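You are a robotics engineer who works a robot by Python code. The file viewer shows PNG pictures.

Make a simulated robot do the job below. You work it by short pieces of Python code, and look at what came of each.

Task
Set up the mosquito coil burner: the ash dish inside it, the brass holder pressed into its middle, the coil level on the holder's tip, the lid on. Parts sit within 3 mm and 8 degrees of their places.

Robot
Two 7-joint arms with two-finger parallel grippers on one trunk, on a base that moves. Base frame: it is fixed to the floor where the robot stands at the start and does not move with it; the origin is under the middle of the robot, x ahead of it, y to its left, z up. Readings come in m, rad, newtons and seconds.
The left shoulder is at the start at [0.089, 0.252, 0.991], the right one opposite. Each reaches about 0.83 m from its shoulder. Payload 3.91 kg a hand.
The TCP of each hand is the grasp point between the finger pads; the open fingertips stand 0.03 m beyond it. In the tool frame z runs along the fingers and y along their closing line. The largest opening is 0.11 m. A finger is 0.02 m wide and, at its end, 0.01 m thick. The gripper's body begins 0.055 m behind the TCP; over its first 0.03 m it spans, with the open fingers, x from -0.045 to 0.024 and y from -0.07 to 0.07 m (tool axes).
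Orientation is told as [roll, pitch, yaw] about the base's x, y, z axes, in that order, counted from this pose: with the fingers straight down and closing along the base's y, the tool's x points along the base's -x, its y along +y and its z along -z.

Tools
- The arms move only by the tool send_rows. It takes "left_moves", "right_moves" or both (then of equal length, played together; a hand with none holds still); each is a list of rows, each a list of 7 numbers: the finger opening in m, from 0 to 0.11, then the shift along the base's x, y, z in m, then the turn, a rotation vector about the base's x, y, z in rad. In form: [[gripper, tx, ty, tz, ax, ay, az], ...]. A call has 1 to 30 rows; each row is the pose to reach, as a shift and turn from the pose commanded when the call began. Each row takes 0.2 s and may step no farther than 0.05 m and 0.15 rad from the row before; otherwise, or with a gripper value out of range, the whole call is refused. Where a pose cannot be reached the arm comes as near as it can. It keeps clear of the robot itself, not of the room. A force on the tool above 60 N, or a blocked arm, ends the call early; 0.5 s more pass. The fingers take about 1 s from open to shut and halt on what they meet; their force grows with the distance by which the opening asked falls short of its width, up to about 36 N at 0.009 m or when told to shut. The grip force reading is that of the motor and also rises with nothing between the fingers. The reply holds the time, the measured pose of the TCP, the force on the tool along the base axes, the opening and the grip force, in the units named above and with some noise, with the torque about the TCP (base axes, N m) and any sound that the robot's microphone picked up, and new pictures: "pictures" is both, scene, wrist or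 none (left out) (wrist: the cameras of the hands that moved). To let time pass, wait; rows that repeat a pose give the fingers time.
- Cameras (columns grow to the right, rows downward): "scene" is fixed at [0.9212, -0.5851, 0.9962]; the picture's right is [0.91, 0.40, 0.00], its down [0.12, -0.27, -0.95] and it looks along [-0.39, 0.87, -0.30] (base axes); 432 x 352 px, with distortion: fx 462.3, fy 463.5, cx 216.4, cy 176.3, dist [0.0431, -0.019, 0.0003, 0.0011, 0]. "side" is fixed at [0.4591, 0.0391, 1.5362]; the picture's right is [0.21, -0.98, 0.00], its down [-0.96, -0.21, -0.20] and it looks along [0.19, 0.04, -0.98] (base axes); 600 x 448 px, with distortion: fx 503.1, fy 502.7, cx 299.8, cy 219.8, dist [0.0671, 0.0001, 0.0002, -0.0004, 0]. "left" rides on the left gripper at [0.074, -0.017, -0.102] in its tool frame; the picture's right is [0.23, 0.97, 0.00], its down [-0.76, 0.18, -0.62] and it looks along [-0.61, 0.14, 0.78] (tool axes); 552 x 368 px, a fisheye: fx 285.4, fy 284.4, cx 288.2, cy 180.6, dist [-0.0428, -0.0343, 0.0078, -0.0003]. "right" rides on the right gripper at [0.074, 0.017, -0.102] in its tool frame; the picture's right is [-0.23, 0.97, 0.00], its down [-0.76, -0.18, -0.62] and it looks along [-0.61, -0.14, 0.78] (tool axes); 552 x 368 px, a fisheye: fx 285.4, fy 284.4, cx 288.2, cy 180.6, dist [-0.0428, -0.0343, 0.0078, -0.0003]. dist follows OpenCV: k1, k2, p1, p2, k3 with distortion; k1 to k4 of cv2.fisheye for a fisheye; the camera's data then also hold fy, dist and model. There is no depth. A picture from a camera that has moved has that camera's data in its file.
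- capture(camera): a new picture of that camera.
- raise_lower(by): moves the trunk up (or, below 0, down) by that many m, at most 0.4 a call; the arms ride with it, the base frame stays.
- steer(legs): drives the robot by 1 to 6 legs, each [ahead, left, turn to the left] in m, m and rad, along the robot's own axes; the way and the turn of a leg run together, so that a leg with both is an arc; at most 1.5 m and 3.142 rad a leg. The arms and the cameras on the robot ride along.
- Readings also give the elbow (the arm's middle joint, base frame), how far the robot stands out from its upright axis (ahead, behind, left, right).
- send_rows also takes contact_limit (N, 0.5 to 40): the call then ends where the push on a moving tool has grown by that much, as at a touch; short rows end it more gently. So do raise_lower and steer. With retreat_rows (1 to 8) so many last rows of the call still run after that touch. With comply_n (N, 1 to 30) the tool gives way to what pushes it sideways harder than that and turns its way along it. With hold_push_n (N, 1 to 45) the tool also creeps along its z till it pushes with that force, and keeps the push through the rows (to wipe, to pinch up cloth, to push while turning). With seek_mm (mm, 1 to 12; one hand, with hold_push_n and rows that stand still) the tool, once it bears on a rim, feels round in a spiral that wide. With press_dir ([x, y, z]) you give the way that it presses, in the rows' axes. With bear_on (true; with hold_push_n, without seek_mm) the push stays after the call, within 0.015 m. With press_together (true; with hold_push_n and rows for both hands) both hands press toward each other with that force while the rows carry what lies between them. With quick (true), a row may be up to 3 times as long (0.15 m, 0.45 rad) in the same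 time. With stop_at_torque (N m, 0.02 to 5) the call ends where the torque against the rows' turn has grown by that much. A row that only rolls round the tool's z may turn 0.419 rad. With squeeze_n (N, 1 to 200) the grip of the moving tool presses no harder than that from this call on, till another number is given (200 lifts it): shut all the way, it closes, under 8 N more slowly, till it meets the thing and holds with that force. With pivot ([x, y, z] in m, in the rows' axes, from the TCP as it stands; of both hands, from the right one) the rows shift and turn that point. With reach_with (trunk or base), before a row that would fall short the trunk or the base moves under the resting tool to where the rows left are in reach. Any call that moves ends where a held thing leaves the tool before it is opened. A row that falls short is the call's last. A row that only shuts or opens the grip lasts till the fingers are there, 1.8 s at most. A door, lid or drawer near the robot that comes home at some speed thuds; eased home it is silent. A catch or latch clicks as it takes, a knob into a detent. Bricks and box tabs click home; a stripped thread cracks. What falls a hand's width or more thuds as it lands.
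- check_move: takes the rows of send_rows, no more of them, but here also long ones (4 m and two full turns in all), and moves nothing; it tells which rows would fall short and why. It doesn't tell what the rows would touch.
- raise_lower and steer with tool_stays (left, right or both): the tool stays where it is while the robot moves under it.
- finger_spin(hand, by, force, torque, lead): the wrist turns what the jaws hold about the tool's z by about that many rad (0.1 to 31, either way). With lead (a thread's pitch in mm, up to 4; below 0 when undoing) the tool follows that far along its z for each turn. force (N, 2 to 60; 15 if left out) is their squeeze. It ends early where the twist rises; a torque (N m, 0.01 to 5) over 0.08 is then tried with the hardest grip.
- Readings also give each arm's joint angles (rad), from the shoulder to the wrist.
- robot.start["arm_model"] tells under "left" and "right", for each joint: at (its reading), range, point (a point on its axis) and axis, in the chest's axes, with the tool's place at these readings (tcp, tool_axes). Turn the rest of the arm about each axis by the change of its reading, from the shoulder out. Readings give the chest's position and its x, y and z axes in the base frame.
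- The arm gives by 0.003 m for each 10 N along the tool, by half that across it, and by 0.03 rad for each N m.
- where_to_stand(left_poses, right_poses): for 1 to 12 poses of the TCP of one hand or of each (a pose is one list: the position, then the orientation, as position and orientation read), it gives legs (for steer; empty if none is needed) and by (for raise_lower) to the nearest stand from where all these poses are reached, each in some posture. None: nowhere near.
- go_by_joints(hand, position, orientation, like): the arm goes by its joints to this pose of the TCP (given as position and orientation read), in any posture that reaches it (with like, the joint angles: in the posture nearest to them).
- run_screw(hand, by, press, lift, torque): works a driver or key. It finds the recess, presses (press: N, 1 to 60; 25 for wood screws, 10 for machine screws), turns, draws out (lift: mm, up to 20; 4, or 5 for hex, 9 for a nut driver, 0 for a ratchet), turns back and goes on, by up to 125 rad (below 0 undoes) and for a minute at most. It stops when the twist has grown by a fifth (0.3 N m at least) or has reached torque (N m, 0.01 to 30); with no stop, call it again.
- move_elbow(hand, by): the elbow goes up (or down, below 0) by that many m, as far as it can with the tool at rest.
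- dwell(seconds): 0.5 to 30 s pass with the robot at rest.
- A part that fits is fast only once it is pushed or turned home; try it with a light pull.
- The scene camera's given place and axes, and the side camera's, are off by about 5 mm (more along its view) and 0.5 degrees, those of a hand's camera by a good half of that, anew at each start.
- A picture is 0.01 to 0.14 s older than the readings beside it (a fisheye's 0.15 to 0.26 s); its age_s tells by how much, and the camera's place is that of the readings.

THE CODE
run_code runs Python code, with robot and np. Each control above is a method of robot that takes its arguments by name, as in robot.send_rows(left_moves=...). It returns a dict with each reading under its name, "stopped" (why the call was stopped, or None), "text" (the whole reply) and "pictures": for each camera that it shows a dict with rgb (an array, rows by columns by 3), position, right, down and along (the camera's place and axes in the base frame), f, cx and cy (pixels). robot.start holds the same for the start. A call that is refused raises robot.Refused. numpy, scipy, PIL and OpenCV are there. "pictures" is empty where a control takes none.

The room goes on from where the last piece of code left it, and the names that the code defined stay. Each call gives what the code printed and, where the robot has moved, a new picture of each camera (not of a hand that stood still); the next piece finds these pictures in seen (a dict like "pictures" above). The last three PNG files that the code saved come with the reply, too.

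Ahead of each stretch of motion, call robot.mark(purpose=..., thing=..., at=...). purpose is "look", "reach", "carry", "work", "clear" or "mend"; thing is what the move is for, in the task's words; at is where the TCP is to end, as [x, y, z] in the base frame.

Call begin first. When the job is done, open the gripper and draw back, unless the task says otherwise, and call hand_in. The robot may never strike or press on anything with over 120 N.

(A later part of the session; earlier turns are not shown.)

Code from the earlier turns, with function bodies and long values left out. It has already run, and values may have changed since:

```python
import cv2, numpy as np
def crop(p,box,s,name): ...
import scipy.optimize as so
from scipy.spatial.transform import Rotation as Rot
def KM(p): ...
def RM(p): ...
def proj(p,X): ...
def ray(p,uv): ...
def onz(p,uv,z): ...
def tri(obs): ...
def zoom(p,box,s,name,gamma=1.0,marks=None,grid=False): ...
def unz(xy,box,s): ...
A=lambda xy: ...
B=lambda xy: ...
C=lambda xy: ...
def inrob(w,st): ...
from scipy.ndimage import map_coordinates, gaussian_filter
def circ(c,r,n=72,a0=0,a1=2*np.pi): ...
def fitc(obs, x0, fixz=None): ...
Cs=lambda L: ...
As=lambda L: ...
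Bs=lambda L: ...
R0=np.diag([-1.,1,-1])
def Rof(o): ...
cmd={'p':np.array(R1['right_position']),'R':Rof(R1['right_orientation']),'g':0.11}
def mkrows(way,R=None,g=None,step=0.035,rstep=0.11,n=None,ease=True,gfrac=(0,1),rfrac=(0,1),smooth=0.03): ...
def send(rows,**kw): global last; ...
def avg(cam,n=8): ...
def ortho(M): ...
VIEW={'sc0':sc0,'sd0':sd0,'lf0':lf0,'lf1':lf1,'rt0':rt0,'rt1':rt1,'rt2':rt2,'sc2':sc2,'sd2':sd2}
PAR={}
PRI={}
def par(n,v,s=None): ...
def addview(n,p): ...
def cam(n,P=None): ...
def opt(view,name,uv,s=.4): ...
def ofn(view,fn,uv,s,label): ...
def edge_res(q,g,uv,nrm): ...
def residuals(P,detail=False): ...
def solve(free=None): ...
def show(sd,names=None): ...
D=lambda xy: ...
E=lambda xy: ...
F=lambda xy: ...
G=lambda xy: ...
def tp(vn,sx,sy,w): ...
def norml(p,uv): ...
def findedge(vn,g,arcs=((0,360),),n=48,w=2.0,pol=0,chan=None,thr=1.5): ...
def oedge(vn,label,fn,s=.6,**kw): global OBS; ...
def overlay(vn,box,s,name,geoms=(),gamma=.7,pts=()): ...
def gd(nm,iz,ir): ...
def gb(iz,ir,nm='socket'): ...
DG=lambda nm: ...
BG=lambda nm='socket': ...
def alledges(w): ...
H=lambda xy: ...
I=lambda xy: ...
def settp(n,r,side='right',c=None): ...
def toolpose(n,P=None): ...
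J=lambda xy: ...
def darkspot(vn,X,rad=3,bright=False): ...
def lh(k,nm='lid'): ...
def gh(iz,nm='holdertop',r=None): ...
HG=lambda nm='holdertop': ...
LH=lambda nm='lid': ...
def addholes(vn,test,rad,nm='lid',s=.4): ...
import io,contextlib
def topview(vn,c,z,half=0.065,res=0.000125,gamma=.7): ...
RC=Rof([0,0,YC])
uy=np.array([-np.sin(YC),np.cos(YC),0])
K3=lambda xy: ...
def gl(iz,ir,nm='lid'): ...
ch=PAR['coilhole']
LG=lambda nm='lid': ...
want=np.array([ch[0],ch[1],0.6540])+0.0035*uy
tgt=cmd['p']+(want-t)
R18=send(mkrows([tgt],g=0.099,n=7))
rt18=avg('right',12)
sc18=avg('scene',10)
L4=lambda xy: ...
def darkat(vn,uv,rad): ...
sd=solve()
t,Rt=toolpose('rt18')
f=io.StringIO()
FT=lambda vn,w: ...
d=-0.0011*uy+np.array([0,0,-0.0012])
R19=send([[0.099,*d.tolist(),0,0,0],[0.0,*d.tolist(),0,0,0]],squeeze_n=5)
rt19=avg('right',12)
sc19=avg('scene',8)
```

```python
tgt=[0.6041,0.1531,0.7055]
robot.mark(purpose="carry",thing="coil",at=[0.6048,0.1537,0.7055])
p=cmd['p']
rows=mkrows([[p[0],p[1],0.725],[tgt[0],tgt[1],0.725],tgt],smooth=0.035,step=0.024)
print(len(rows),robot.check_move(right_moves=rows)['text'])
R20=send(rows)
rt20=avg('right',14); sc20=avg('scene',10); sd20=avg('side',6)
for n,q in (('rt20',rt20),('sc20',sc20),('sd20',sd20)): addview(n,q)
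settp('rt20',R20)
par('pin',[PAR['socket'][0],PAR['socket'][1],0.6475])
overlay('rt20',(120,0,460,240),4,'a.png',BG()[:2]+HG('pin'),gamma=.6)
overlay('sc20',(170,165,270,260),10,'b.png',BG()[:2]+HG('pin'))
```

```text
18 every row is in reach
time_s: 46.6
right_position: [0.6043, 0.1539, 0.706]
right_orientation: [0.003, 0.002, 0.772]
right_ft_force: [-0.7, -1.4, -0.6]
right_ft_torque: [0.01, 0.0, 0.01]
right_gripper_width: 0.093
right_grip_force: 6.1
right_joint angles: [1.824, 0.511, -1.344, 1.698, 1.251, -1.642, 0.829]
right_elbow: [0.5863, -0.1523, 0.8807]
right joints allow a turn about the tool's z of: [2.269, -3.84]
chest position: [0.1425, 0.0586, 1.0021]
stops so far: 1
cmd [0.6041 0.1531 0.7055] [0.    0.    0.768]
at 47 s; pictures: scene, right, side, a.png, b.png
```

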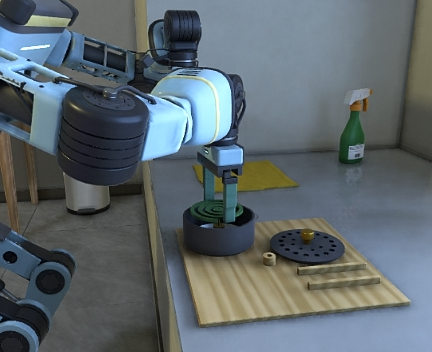

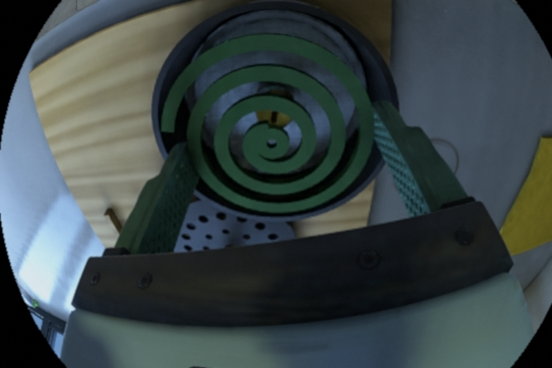

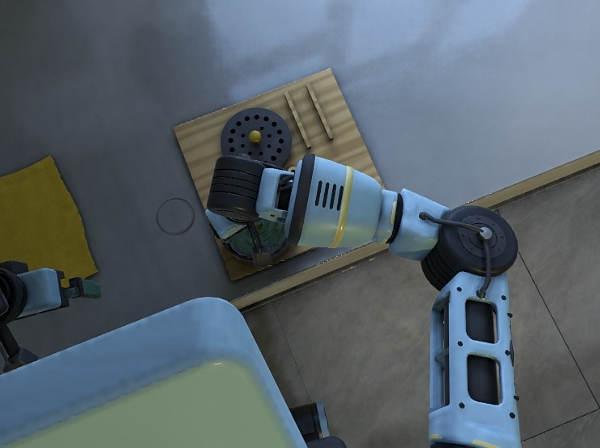

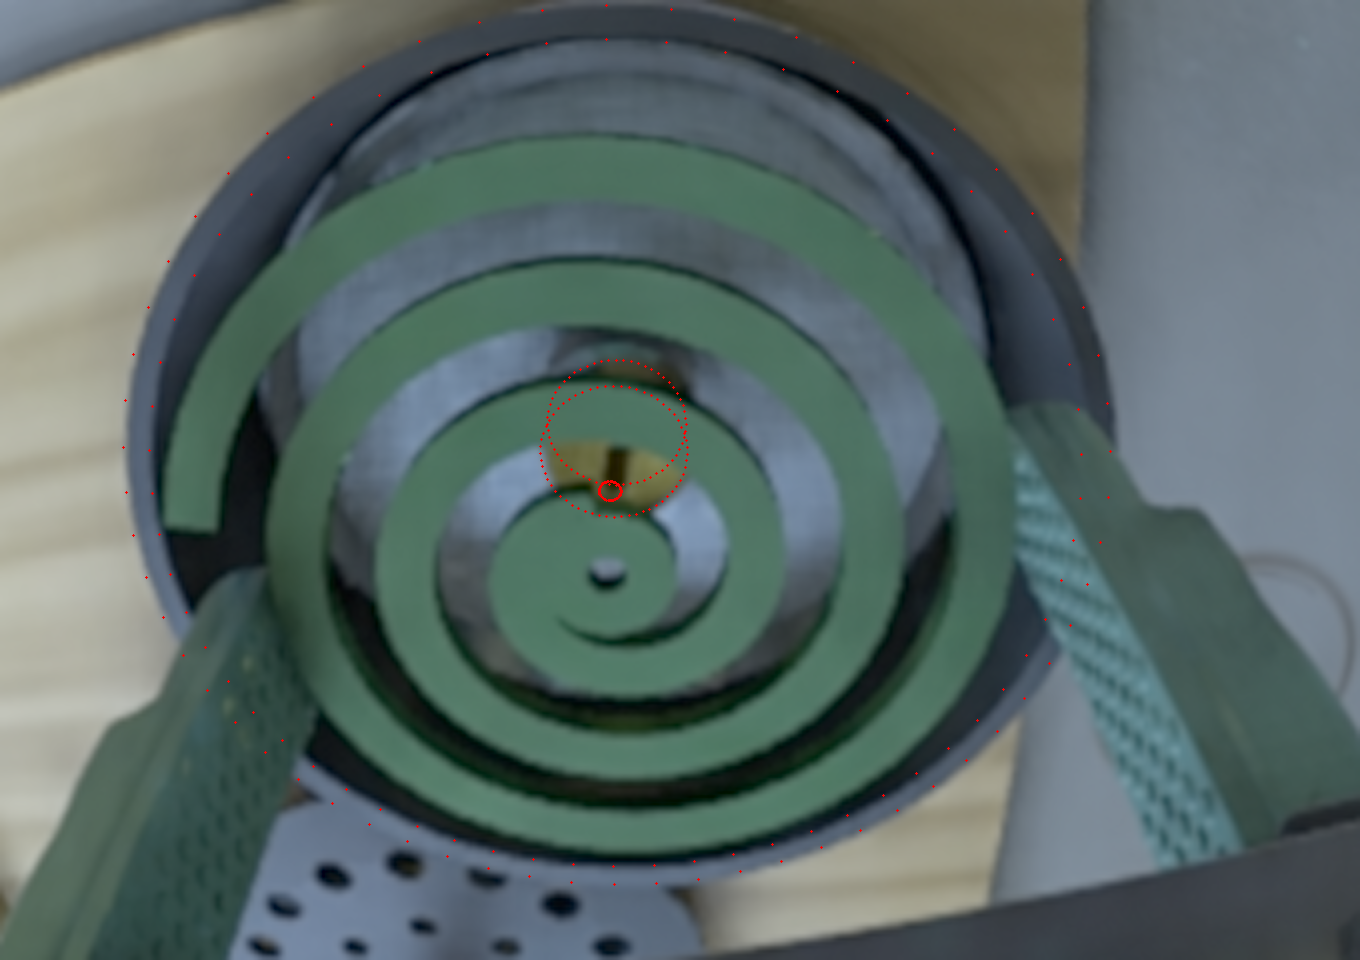

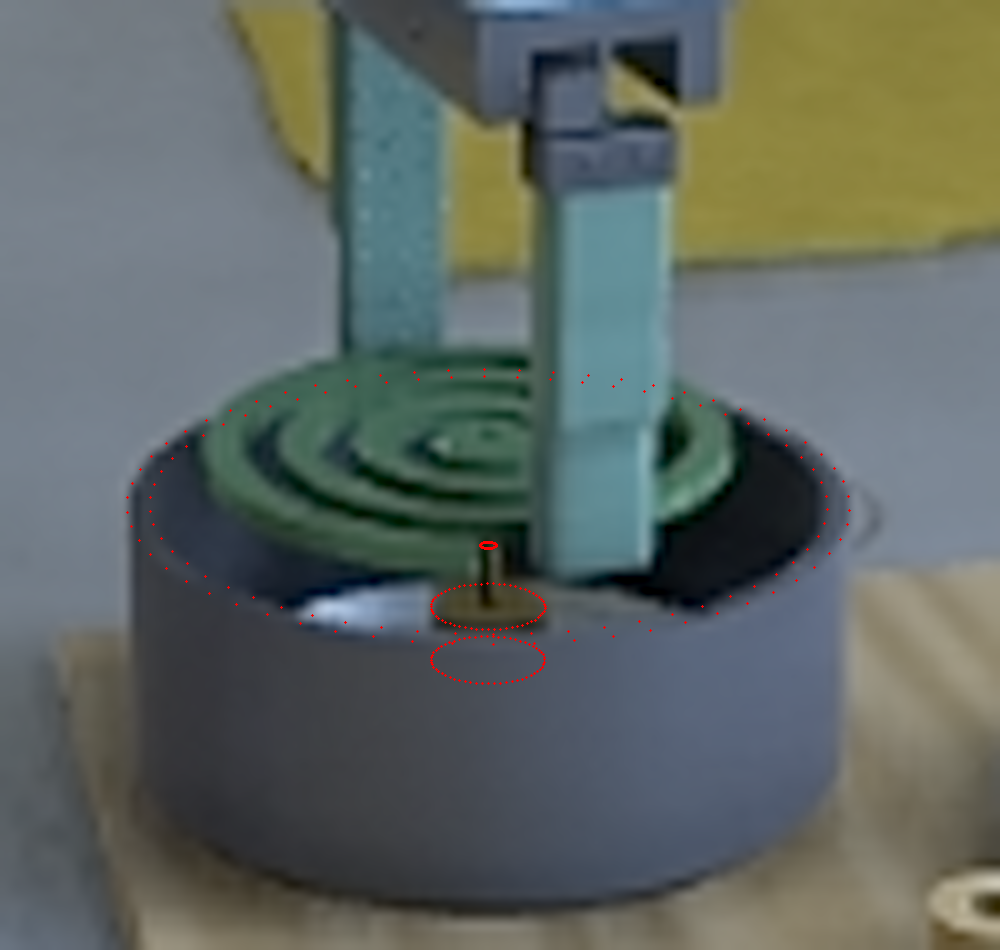

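```python
PRI['v_rt20']=(np.zeros(6),np.array([.0015,.0015,.0007]+[.0015]*3))
PRI['v_rt19']=(np.zeros(6),np.array([.002]*3+[.003]*3))
for k in range(16):
    uv=proj(cam('rt19'),lh(k)(PAR))[0]+[1,-.5]
    if uv[1]<125 or (uv[0]>508 and uv[1]<152): ofn('rt19',lh(k),darkat('rt19',uv,10 if uv[0]<485 else 8),.4,'lh%d'%k)
for w in (2.5,1.5):
    oedge('rt20','rimout',gb(0,1),arcs=((-30,10),(95,112),(150,205),(245,305)),pol=0,w=w,n=90,s=.5)
    oedge('rt20','rimin',gb(0,2),arcs=((10,100),(175,325)),pol=0,w=w,n=90,s=.5,thr=1.0)
    sd=solve(['v_rt20','v_rt19'])
show(sd)
t19,Rt19=toolpose('rt19'); print('rt19',t19)
def holeedge(vn,X,r=0.0021):
    # centre of the hole's outline against the green face
    q=cam(vn); X=np.array(X)
    for it in range(3):
        uv=findedge(vn,[*X,r],n=24,w=2,pol=1,chan=(-1,2,-1),thr=.5); Pp=onz(q,uv,X[2])
        f=so.least_squares(lambda x:np.hypot(Pp[:,0]-x[0],Pp[:,1]-x[1])*1e3-x[2]*1e3,[X[0],X[1],r],x_scale=1e-3); X[:2]=f.x[:2]; r=f.x[2]
    return X,r
X19,r_=holeedge('rt19',PAR['coilhole']); h19=Rt19.T@(X19-t19); print('hole in tool at grip',h19*1e3,r_)
t,Rt=toolpose('rt20'); X20,r_=holeedge('rt20',t+Rt@h19); h20=Rt.T@(X20-t); print('now',h20*1e3,r_,'t',t)
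M4=lambda xy: unz(xy,(120,0),4)
print('pin base',onz(cam('rt20'),M4((619,452)),0.6475),'socket',PAR['socket'],'hole',X20,'need',PAR['socket']-X20)
overlay('rt20',(120,0,460,240),4,'a.png',BG()[:2]+HG('pin'),gamma=.6)
overlay('rt20',(240,80,310,165),14,'b.png',HG('pin')+[[*X20,r_],[*PAR['pin'],0.0015]],gamma=.55)
```

```text
v_rt19 [ 0.8 -0.1 -0.3 -1.5 -0.7  1.2] +- [0.2 0.5 0.7 2.8 2.8 2.1]
v_rt20 [ 0.3 -0.6 -0.3  0.9 -1.8 -0. ] +- [0.1 0.1 0.1 1.4 1.6 1.5]
rt19 [0.83242189 0.08088545 0.65245033]
hole in tool at grip [ 0.42870143 -2.46778494 22.41432319] 0.002175083003614988
now [ 2.05152879 -3.10879718 22.41286589] 0.0017939206887403313 t [0.60458846 0.1533498  0.70565339]
pin base [[0.60618826 0.15043696 0.6475    ]] socket [0.60648747 0.15034509 0.6361493 ] hole [0.60524948 0.14972865 0.6832333 ] need [ 0.00123799  0.00061644 -0.047084  ]
at 47 s; pictures: a.png, b.png
```

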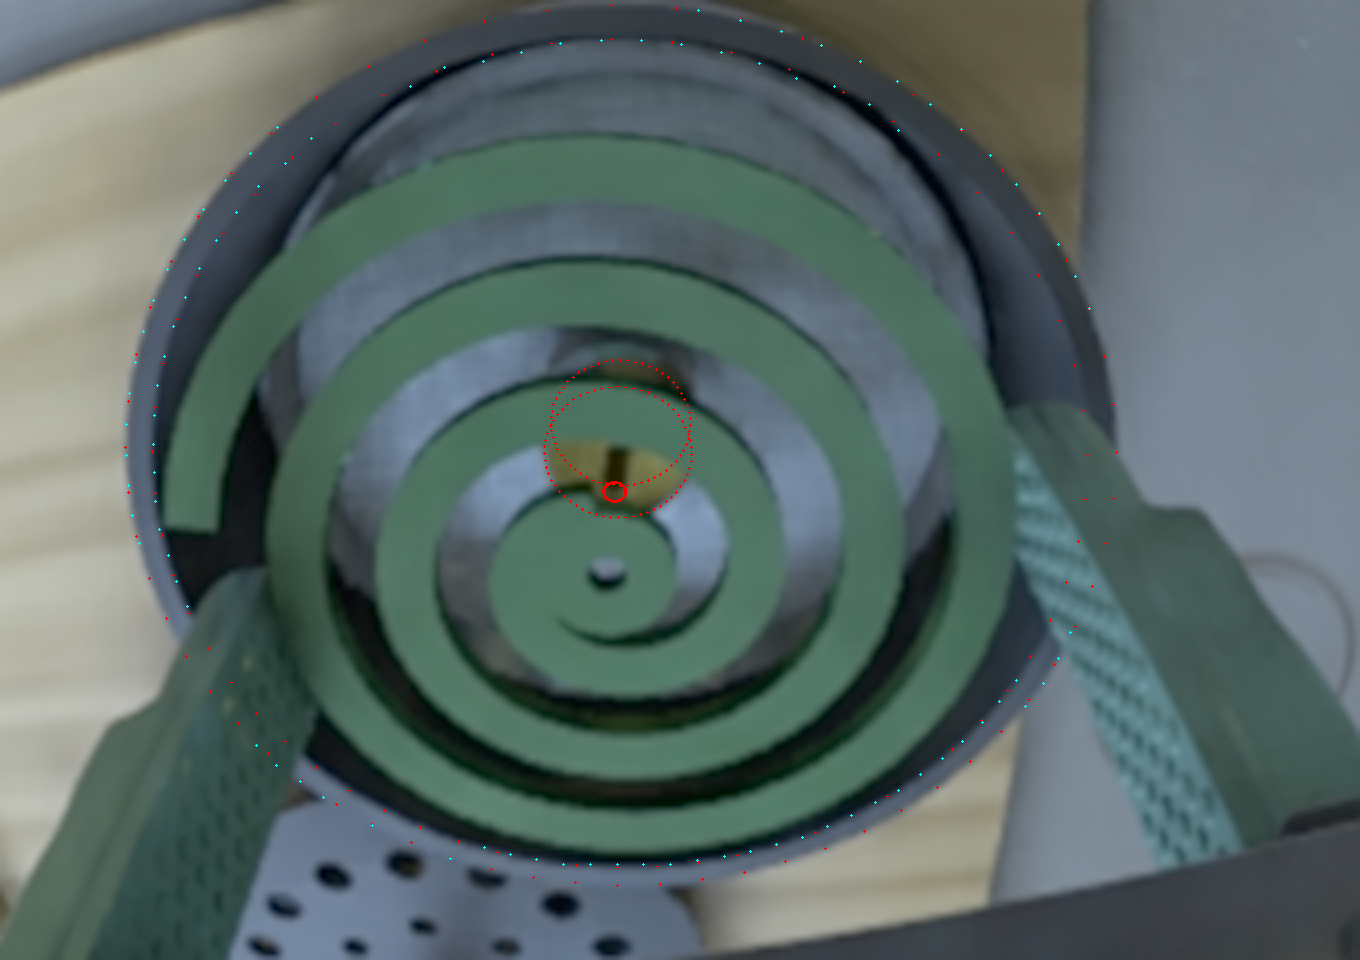

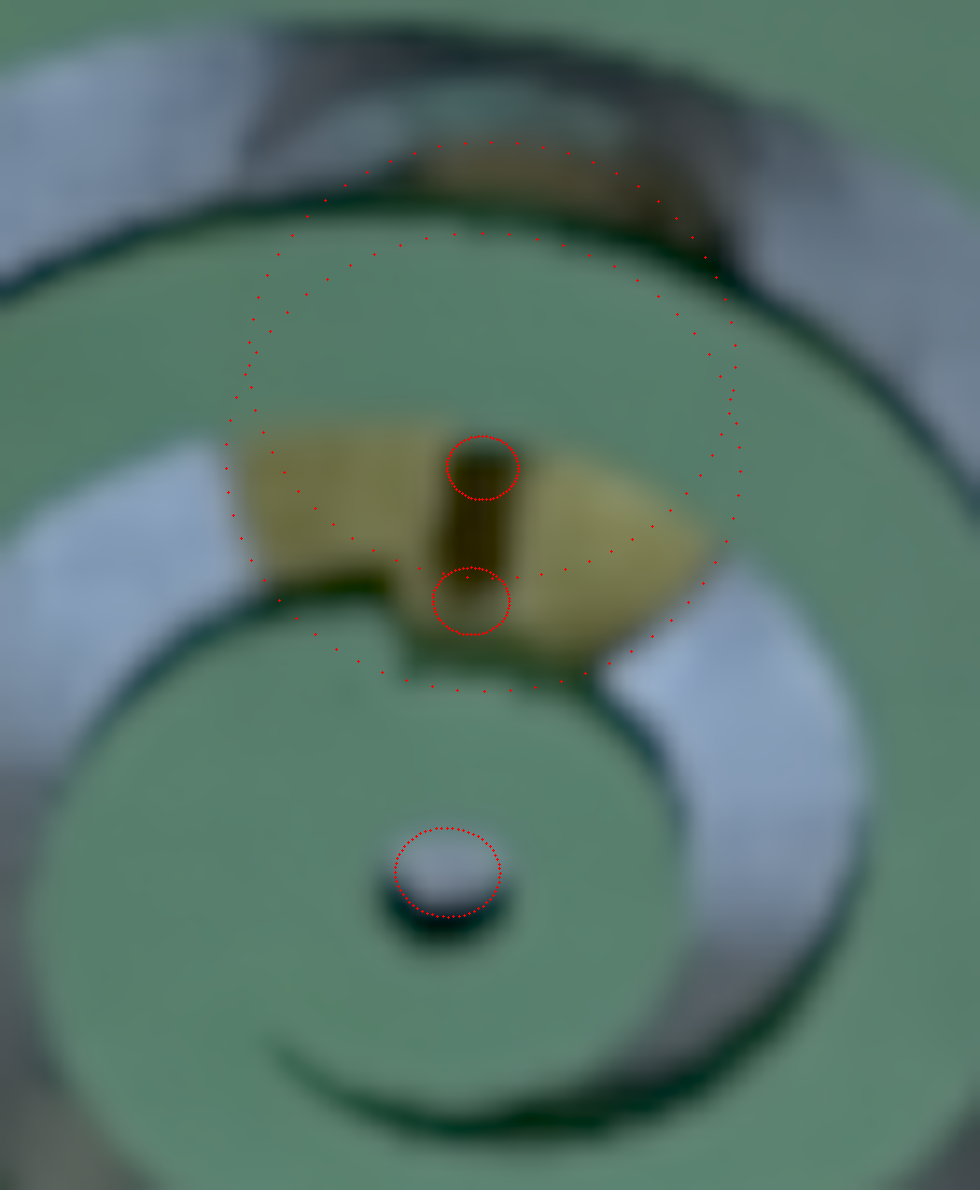

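```python
def spiral(sp,th,edge):
    r=sp[0]+sp[1]*th/360-(sp[2] if edge else 0); a=np.radians(th); return np.c_[r*np.cos(a)+sp[3],r*np.sin(a)+sp[4],0*a]
def spobs(vn,c,Rm,sp,w=2.0,ths=np.arange(-600,286,6.)):
    q=cam(vn); f=VIEW[vn]['f32']; im=(f[...,1]-0.5*(f[...,0]+f[...,2])); out=[]
    for edge in (0,1):
        Y=spiral(sp,ths,edge)@Rm.T+c; a=proj(q,Y); tt=proj(q,spiral(sp,ths+.1,edge)@Rm.T+c)-a; tt/=np.linalg.norm(tt,axis=1)[:,None]
        nn=np.c_[-tt[:,1],tt[:,0]]; o=proj(q,spiral(sp+np.array([1e-4,0,0,0,0]),ths,edge)@Rm.T+c)-a; nn*=np.sign((o*nn).sum(1))[:,None]*(1 if edge==0 else -1)
        ss=np.arange(-w-.5,w+.51,.1)
        for i in range(len(ths)):
            xy=a[i]+ss[:,None]*nn[i]; pr=map_coordinates(im,[xy[:,1],xy[:,0]],order=3,prefilter=False); gr=pr[:-10]-pr[10:]; j=np.argmax(gr)
            if 0<j<len(gr)-1 and gr[j]>2: out.append((ths[i],edge,*(a[i]+ss[5+j]*nn[i]),*nn[i]))
    return np.array(out)
def spres(vn,ob,c,Rm,sp):
    q=cam(vn); Y=np.where(ob[:,1:2]==0,spiral(sp,ob[:,0],0),spiral(sp,ob[:,0],1))@Rm.T+c
    return ((proj(q,Y)-ob[:,2:4])*ob[:,4:6]).sum(1)
sp=np.array([0.0443,0.0140,0.0072,0,0]); c0=PAR['coilhole'].copy()
for w in (3,2):
    obs={v:spobs(v,c0,np.eye(3),sp,w) for v in ('rt17','rt18')}
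    f=so.least_squares(lambda x:np.concatenate([spres(v,obs[v],c0,np.eye(3),x*1e-3) for v in obs]),sp*1e3,loss='soft_l1',f_scale=.4); sp=f.x*1e-3
print('spiral',sp*1e3,np.abs(f.fun).mean())
def fitcoil(vn,c,rv=np.zeros(3)):
    x=np.r_[np.array(c)*1e3,np.array(rv)*50]
    for w in (3,2):
        ob=spobs(vn,x[:3]*1e-3,Rot.from_rotvec(x[3:]/50).as_matrix(),sp,w)
        f=so.least_squares(lambda x:spres(vn,ob,x[:3]*1e-3,Rot.from_rotvec(x[3:]/50).as_matrix(),sp),x,loss='soft_l1',f_scale=.4); x=f.x
    t,Rt=toolpose(vn); print(vn,'world',x[:3].round(2),'tool',(Rt.T@(x[:3]*1e-3-t)*1e3).round(2),'rot deg',np.degrees(x[3:]/50).round(2),len(ob),np.abs(f.fun).mean().round(2))
    return x[:3]*1e-3,x[3:]/50
for v in ('rt17','rt18','rt19'): fitcoil(v,c0)
c20,rv20=fitcoil('rt20',X20)
print('need',PAR['socket']-c20)
```

```text
spiral [44.80259634 14.11929163  7.27178948 -0.25278167 -0.0830128 ] 0.17185952906296886
rt17 world [833.96  78.18 630.09] tool [-0.61 -3.41 69.24] rot deg [ 0.16 -0.26  0.46] 296 0.15
rt18 world [833.94  78.3  629.9 ] tool [ 1.11 -4.65 25.06] rot deg [ 0.23 -0.11  0.44] 296 0.16
rt19 world [833.9   77.49 630.27] tool [ 1.27 -3.49 22.18] rot deg [ 0.35 -0.23  0.34] 296 0.19
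rt20 world [606.06 149.98 683.63] tool [ 1.29 -3.49 22.02] rot deg [ 0.65 -0.8  -0.27] 282 0.3
need [ 0.00042628  0.00036443 -0.04747801]
at 47 s; pictures: none, as the robot has not moved
```

```python
dx,dy=0.0003,0.0002
zs=[0.7015,0.6965,0.692,0.6885,0.686,0.684,0.682,0.680,0.678,0.6763,0.675,0.674,0.673,0.672]
rows=[[0.0,dx*min(1,(i+1)/2),dy*min(1,(i+1)/2),z-cmd['p'][2],0,0,0] for i,z in enumerate(zs)]
p0=cmd['p'].copy()
robot.mark(purpose="carry",thing="coil",at=[0.605,0.1537,0.674])
R21=send(rows,contact_limit=2.5)
rt21=avg('right',14); sc21=avg('scene',10)
for n,q in (('rt21',rt21),('sc21',sc21)): addview(n,q)
settp('rt21',R21)
overlay('rt21',(110,0,460,250),4,'a.png',BG()[:2]+HG('pin'),gamma=.55)
overlay('sc21',(170,175,270,260),10,'b.png',BG()[:2])
```

```text
time_s: 49.6
right_position: [0.6056, 0.1536, 0.6758]
right_orientation: [0.003, 0.002, 0.772]
right_ft_force: [-0.6, 0.8, 0.1]
right_ft_torque: [-0.02, 0.02, -0.03]
right_gripper_width: 0.093
right_grip_force: 6.5
right_joint angles: [1.778, 0.506, -1.365, 1.665, 1.204, -1.593, 0.806]
right_elbow: [0.5829, -0.1546, 0.869]
right joints allow a turn about the tool's z of: [2.443, -3.84]
chest position: [0.1425, 0.0586, 1.0021]
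stops so far: 1
stopped in row 13 (right hand): the force on the tool changed by as much as was asked; the commanded pose now lies on the row's line, as far along as the tool got
cmd [0.6056 0.1536 0.6758] [0.003 0.002 0.772]
at 50 s; pictures: scene, right, side, a.png, b.png
```

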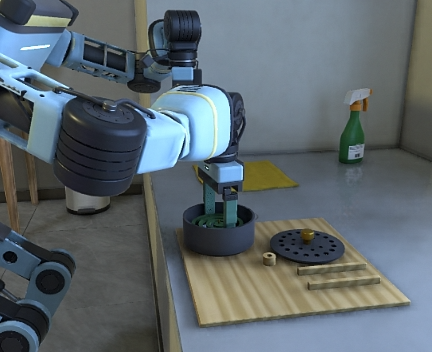

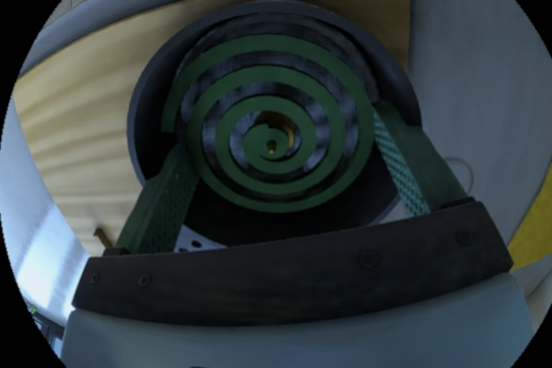

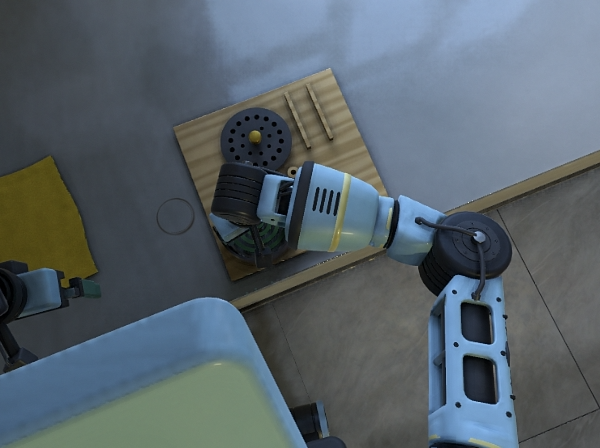

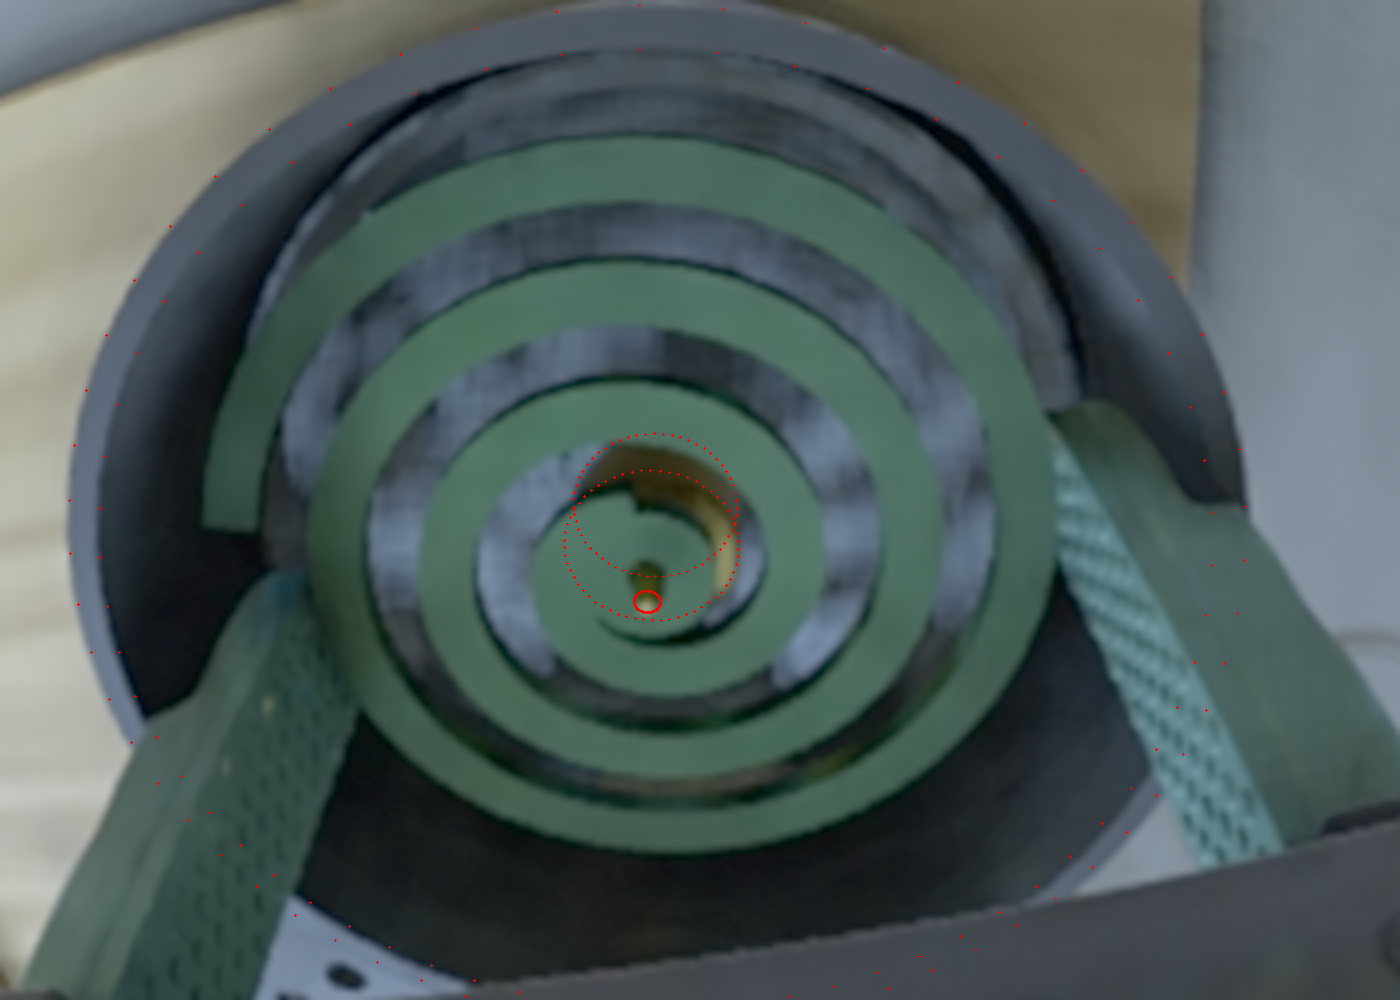

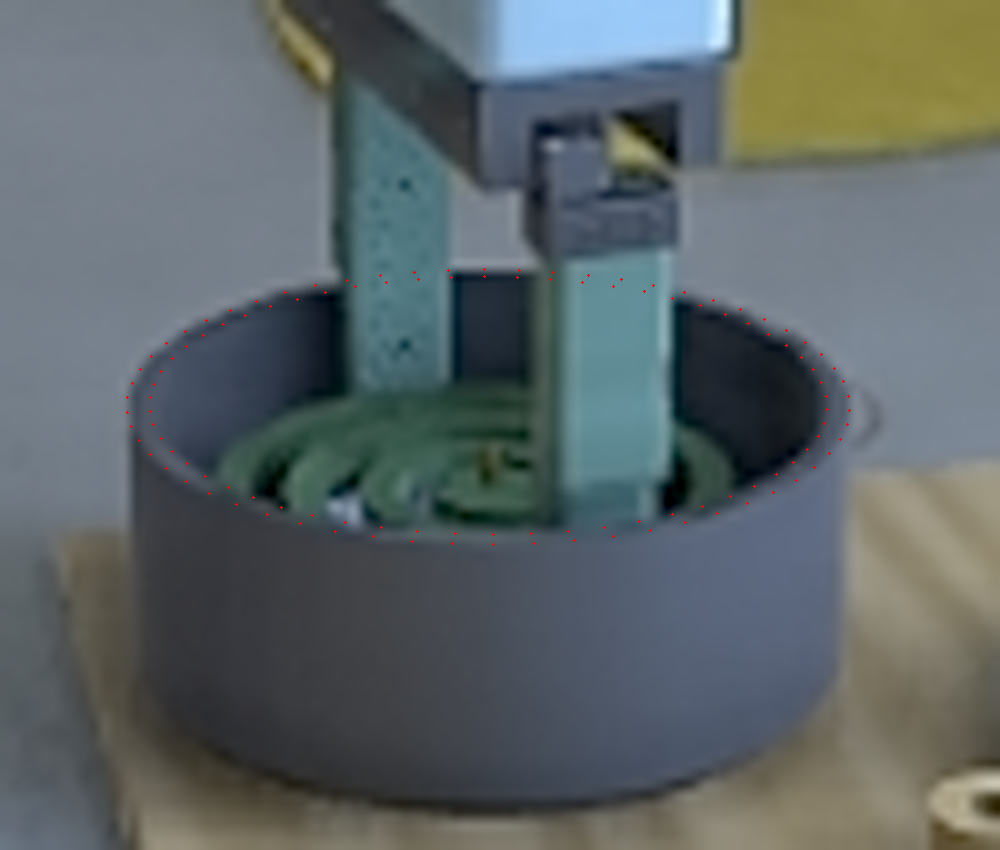

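```python
PRI['v_rt21']=(np.zeros(6),np.array([.0015,.0015,.001]+[.0015]*3))
for w in (2.5,1.5):
    oedge('rt21','rimout',gb(0,1),arcs=((165,205),(245,305)),pol=0,w=w,n=90,s=.5)
    oedge('rt21','rimin',gb(0,2),arcs=((160,320),),pol=0,w=w,n=90,s=.5,thr=1.0)
    sd=solve(['v_rt21'])
show(sd); t,Rt=toolpose('rt21'); print(t)
c21,rv21=fitcoil('rt21',t+Rt@np.array([.00129,-.00349,.0221]),rv20)
print('off axis',c21-PAR['socket'])
for w in (.093,.097):
    print(w,[round(float(np.hypot(*(t+Rt@np.array([sx*.01,sy*(w/2+.0103),.02])-PAR['socket'])[:2]))*1e3,1) for sy in (1,-1) for sx in (1,-1)])
overlay('rt21',(240,100,310,175),13,'a.png',HG('pin'),gamma=.5)
```

```text
v_rt21 [ 0.1 -0.1 -0.7  0.3  0.3  0. ] +- [0.1 0.1 0.2 1.5 1.5 1.5]
[0.60574065 0.15350072 0.6750655 ]
rt21 world [607.09 150.09 653.18] tool [ 1.37 -3.46 21.87] rot deg [ 0.62 -0.62  2.12] 278 0.25
off axis [ 0.00059901 -0.00025936  0.01703333]
0.093 [60.2, 60.8, 54.6, 55.2]
0.097 [62.2, 62.7, 56.6, 57.1]
at 50 s; pictures: a.png
```

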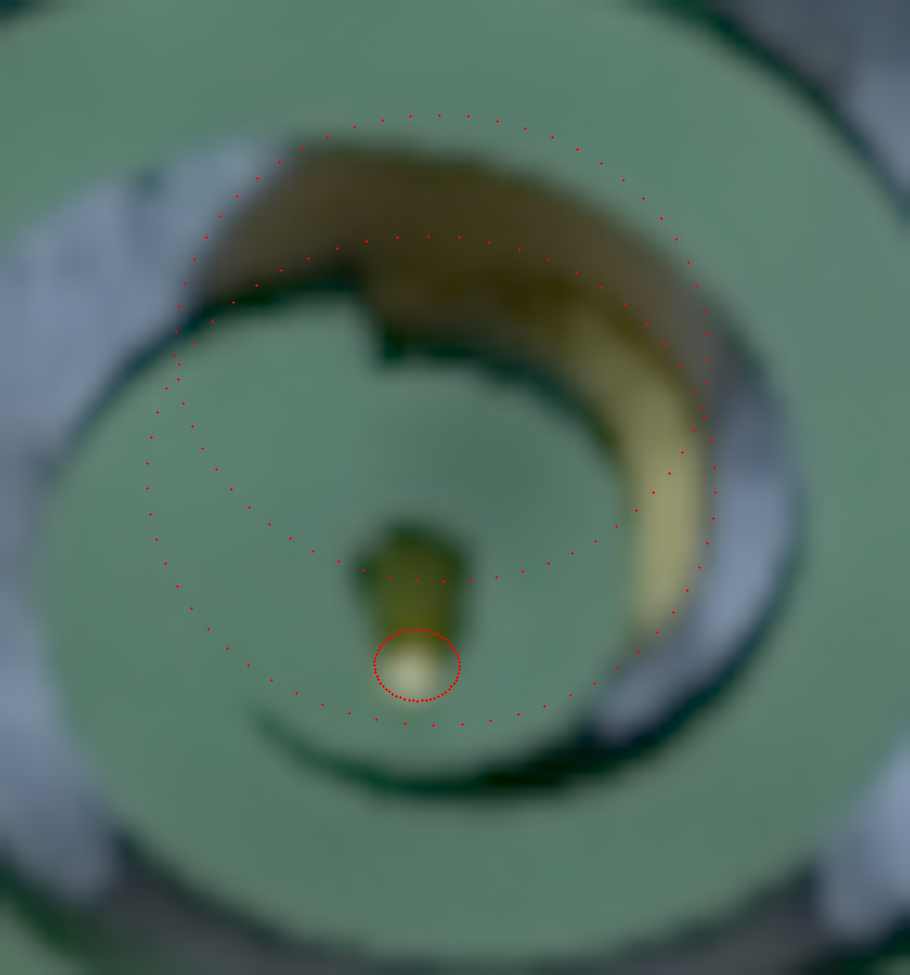

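```python
cmd['p']=np.array([p0[0]+dx,p0[1]+dy,0.6755]); cmd['R']=RC.copy()
robot.mark(purpose="clear",thing="coil",at=[0.6056,0.1536,0.6755])
R22=send([[0.0968,0,0,0,0,0,0]])
rt22=avg('right',12); addview('rt22',rt22); settp('rt22',R22)
VIEW['rt22']['tp']=toolpose('rt21')
c22,rv22=fitcoil('rt22',c21,rv21)
overlay('rt22',(110,0,460,250),4,'a.png',BG()[:2],gamma=.55)
```

```text
time_s: 50.2
right_position: [0.6056, 0.1537, 0.6758]
right_orientation: [0.004, 0.002, 0.774]
right_ft_force: [-0.3, -0.9, 0.3]
right_mean force: [-0.1, 0.12, 0.15]
right_ft_torque: [-0.05, 0.02, 0.03]
right_gripper_width: 0.0971
right_grip_force: 0.1
right_joint angles: [1.778, 0.506, -1.365, 1.665, 1.204, -1.593, 0.806]
right_elbow: [0.5829, -0.1546, 0.869]
right joints allow a turn about the tool's z of: [2.443, -3.84]
chest position: [0.1425, 0.0586, 1.0021]
stops so far: 1
cmd [0.6044 0.1533 0.6755] [0.    0.    0.768]
rt22 world [607.13 150.09 653.15] tool [ 1.34 -3.48 21.91] rot deg [ 0.46 -0.62  1.92] 292 0.24
at 50 s; pictures: scene, right, side, a.png
```

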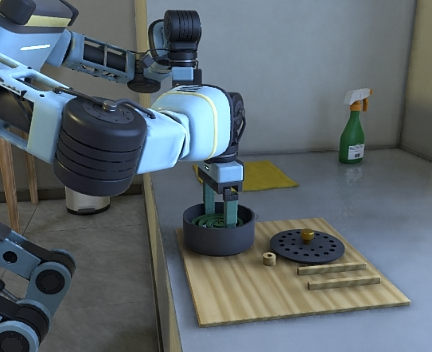

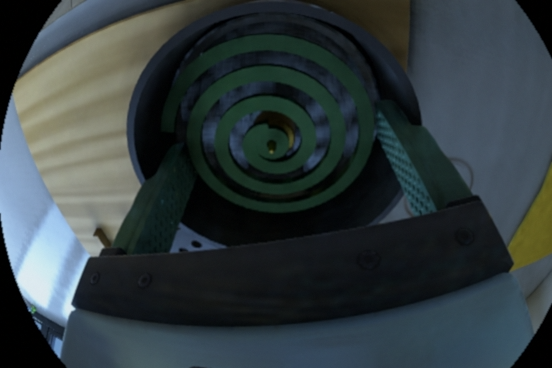

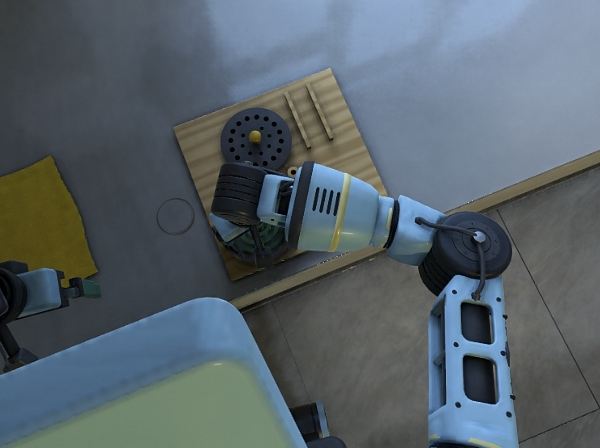

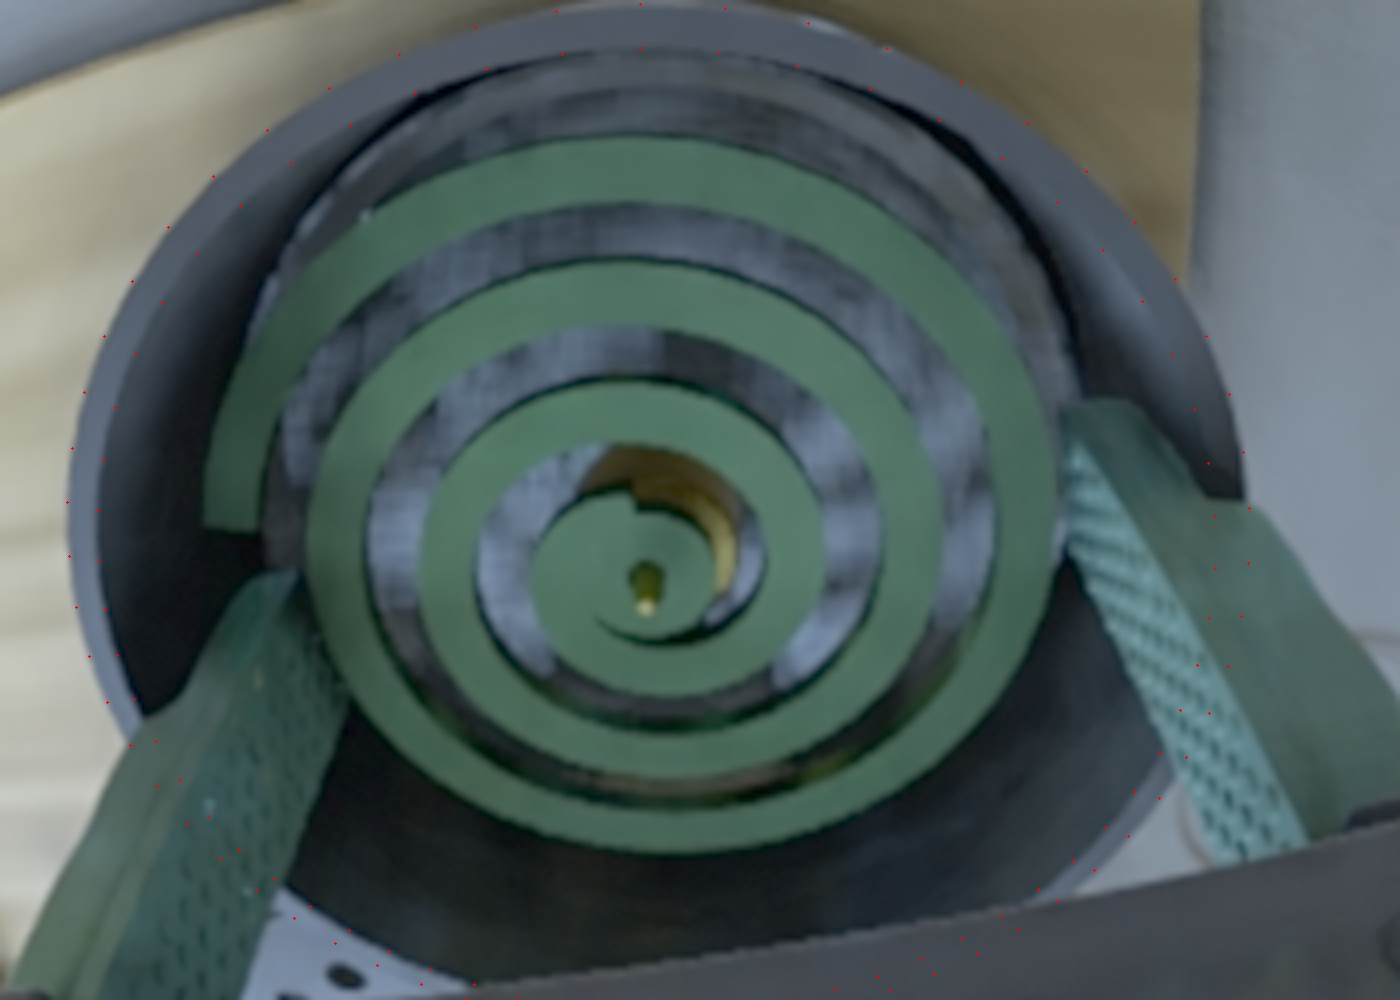

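```python
p=cmd['p'].copy(); lid=PAR['lid']
tgt=np.array([lid[0]-0.0009,lid[1]-0.0006,0.700])
up=[[0.0968,0,0,z,0,0,0] for z in (0.004,0.011,0.021,0.033)]
cmd['p']=p+[0,0,0.033]
rest=mkrows([[p[0],p[1],0.735],[tgt[0],tgt[1],0.735],tgt],g=0.046,smooth=0.03,step=0.03,gfrac=(0.15,0.85))
rest=[[r[0],r[1],r[2],r[3]+0.033,0,0,0] for r in rest]; cmd['p']=p
robot.mark(purpose="reach",thing="lid",at=[lid[0],lid[1],0.70])
R23=send(up+rest)
rt23=avg('right',12); sc23=avg('scene',8); sd23=avg('side',8)
for n,q in (('rt23',rt23),('sc23',sc23),('sd23',sd23)): addview(n,q)
settp('rt23',R23)
overlay('rt23',(120,0,460,240),4,'a.png',LG(),pts=LH(),gamma=.55)
overlay('sd23',(205,170,315,280),8,'b.png',BG()[:2])
overlay('sc23',(170,180,350,280),7,'c.png',BG()[:2]+LG())
```

```text
time_s: 53.6
right_position: [0.7677, 0.1902, 0.6996]
right_orientation: [0.001, -0.004, 0.769]
right_ft_force: [-0.3, 0.6, 0.1]
right_ft_torque: [-0.02, 0.02, 0.01]
right_gripper_width: 0.0669
right_grip_force: 0.0
right_joint angles: [1.944, 0.216, -1.302, 0.778, 1.244, -1.531, 0.23]
right_elbow: [0.5778, -0.051, 0.9106]
right joints allow a turn about the tool's z of: [2.793, -3.142]
chest position: [0.1417, 0.0585, 1.0014]
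stops so far: 1
cmd [0.7664 0.1891 0.7   ] [0.    0.    0.768]
at 54 s; pictures: scene, right, side, a.png, b.png, c.png
```

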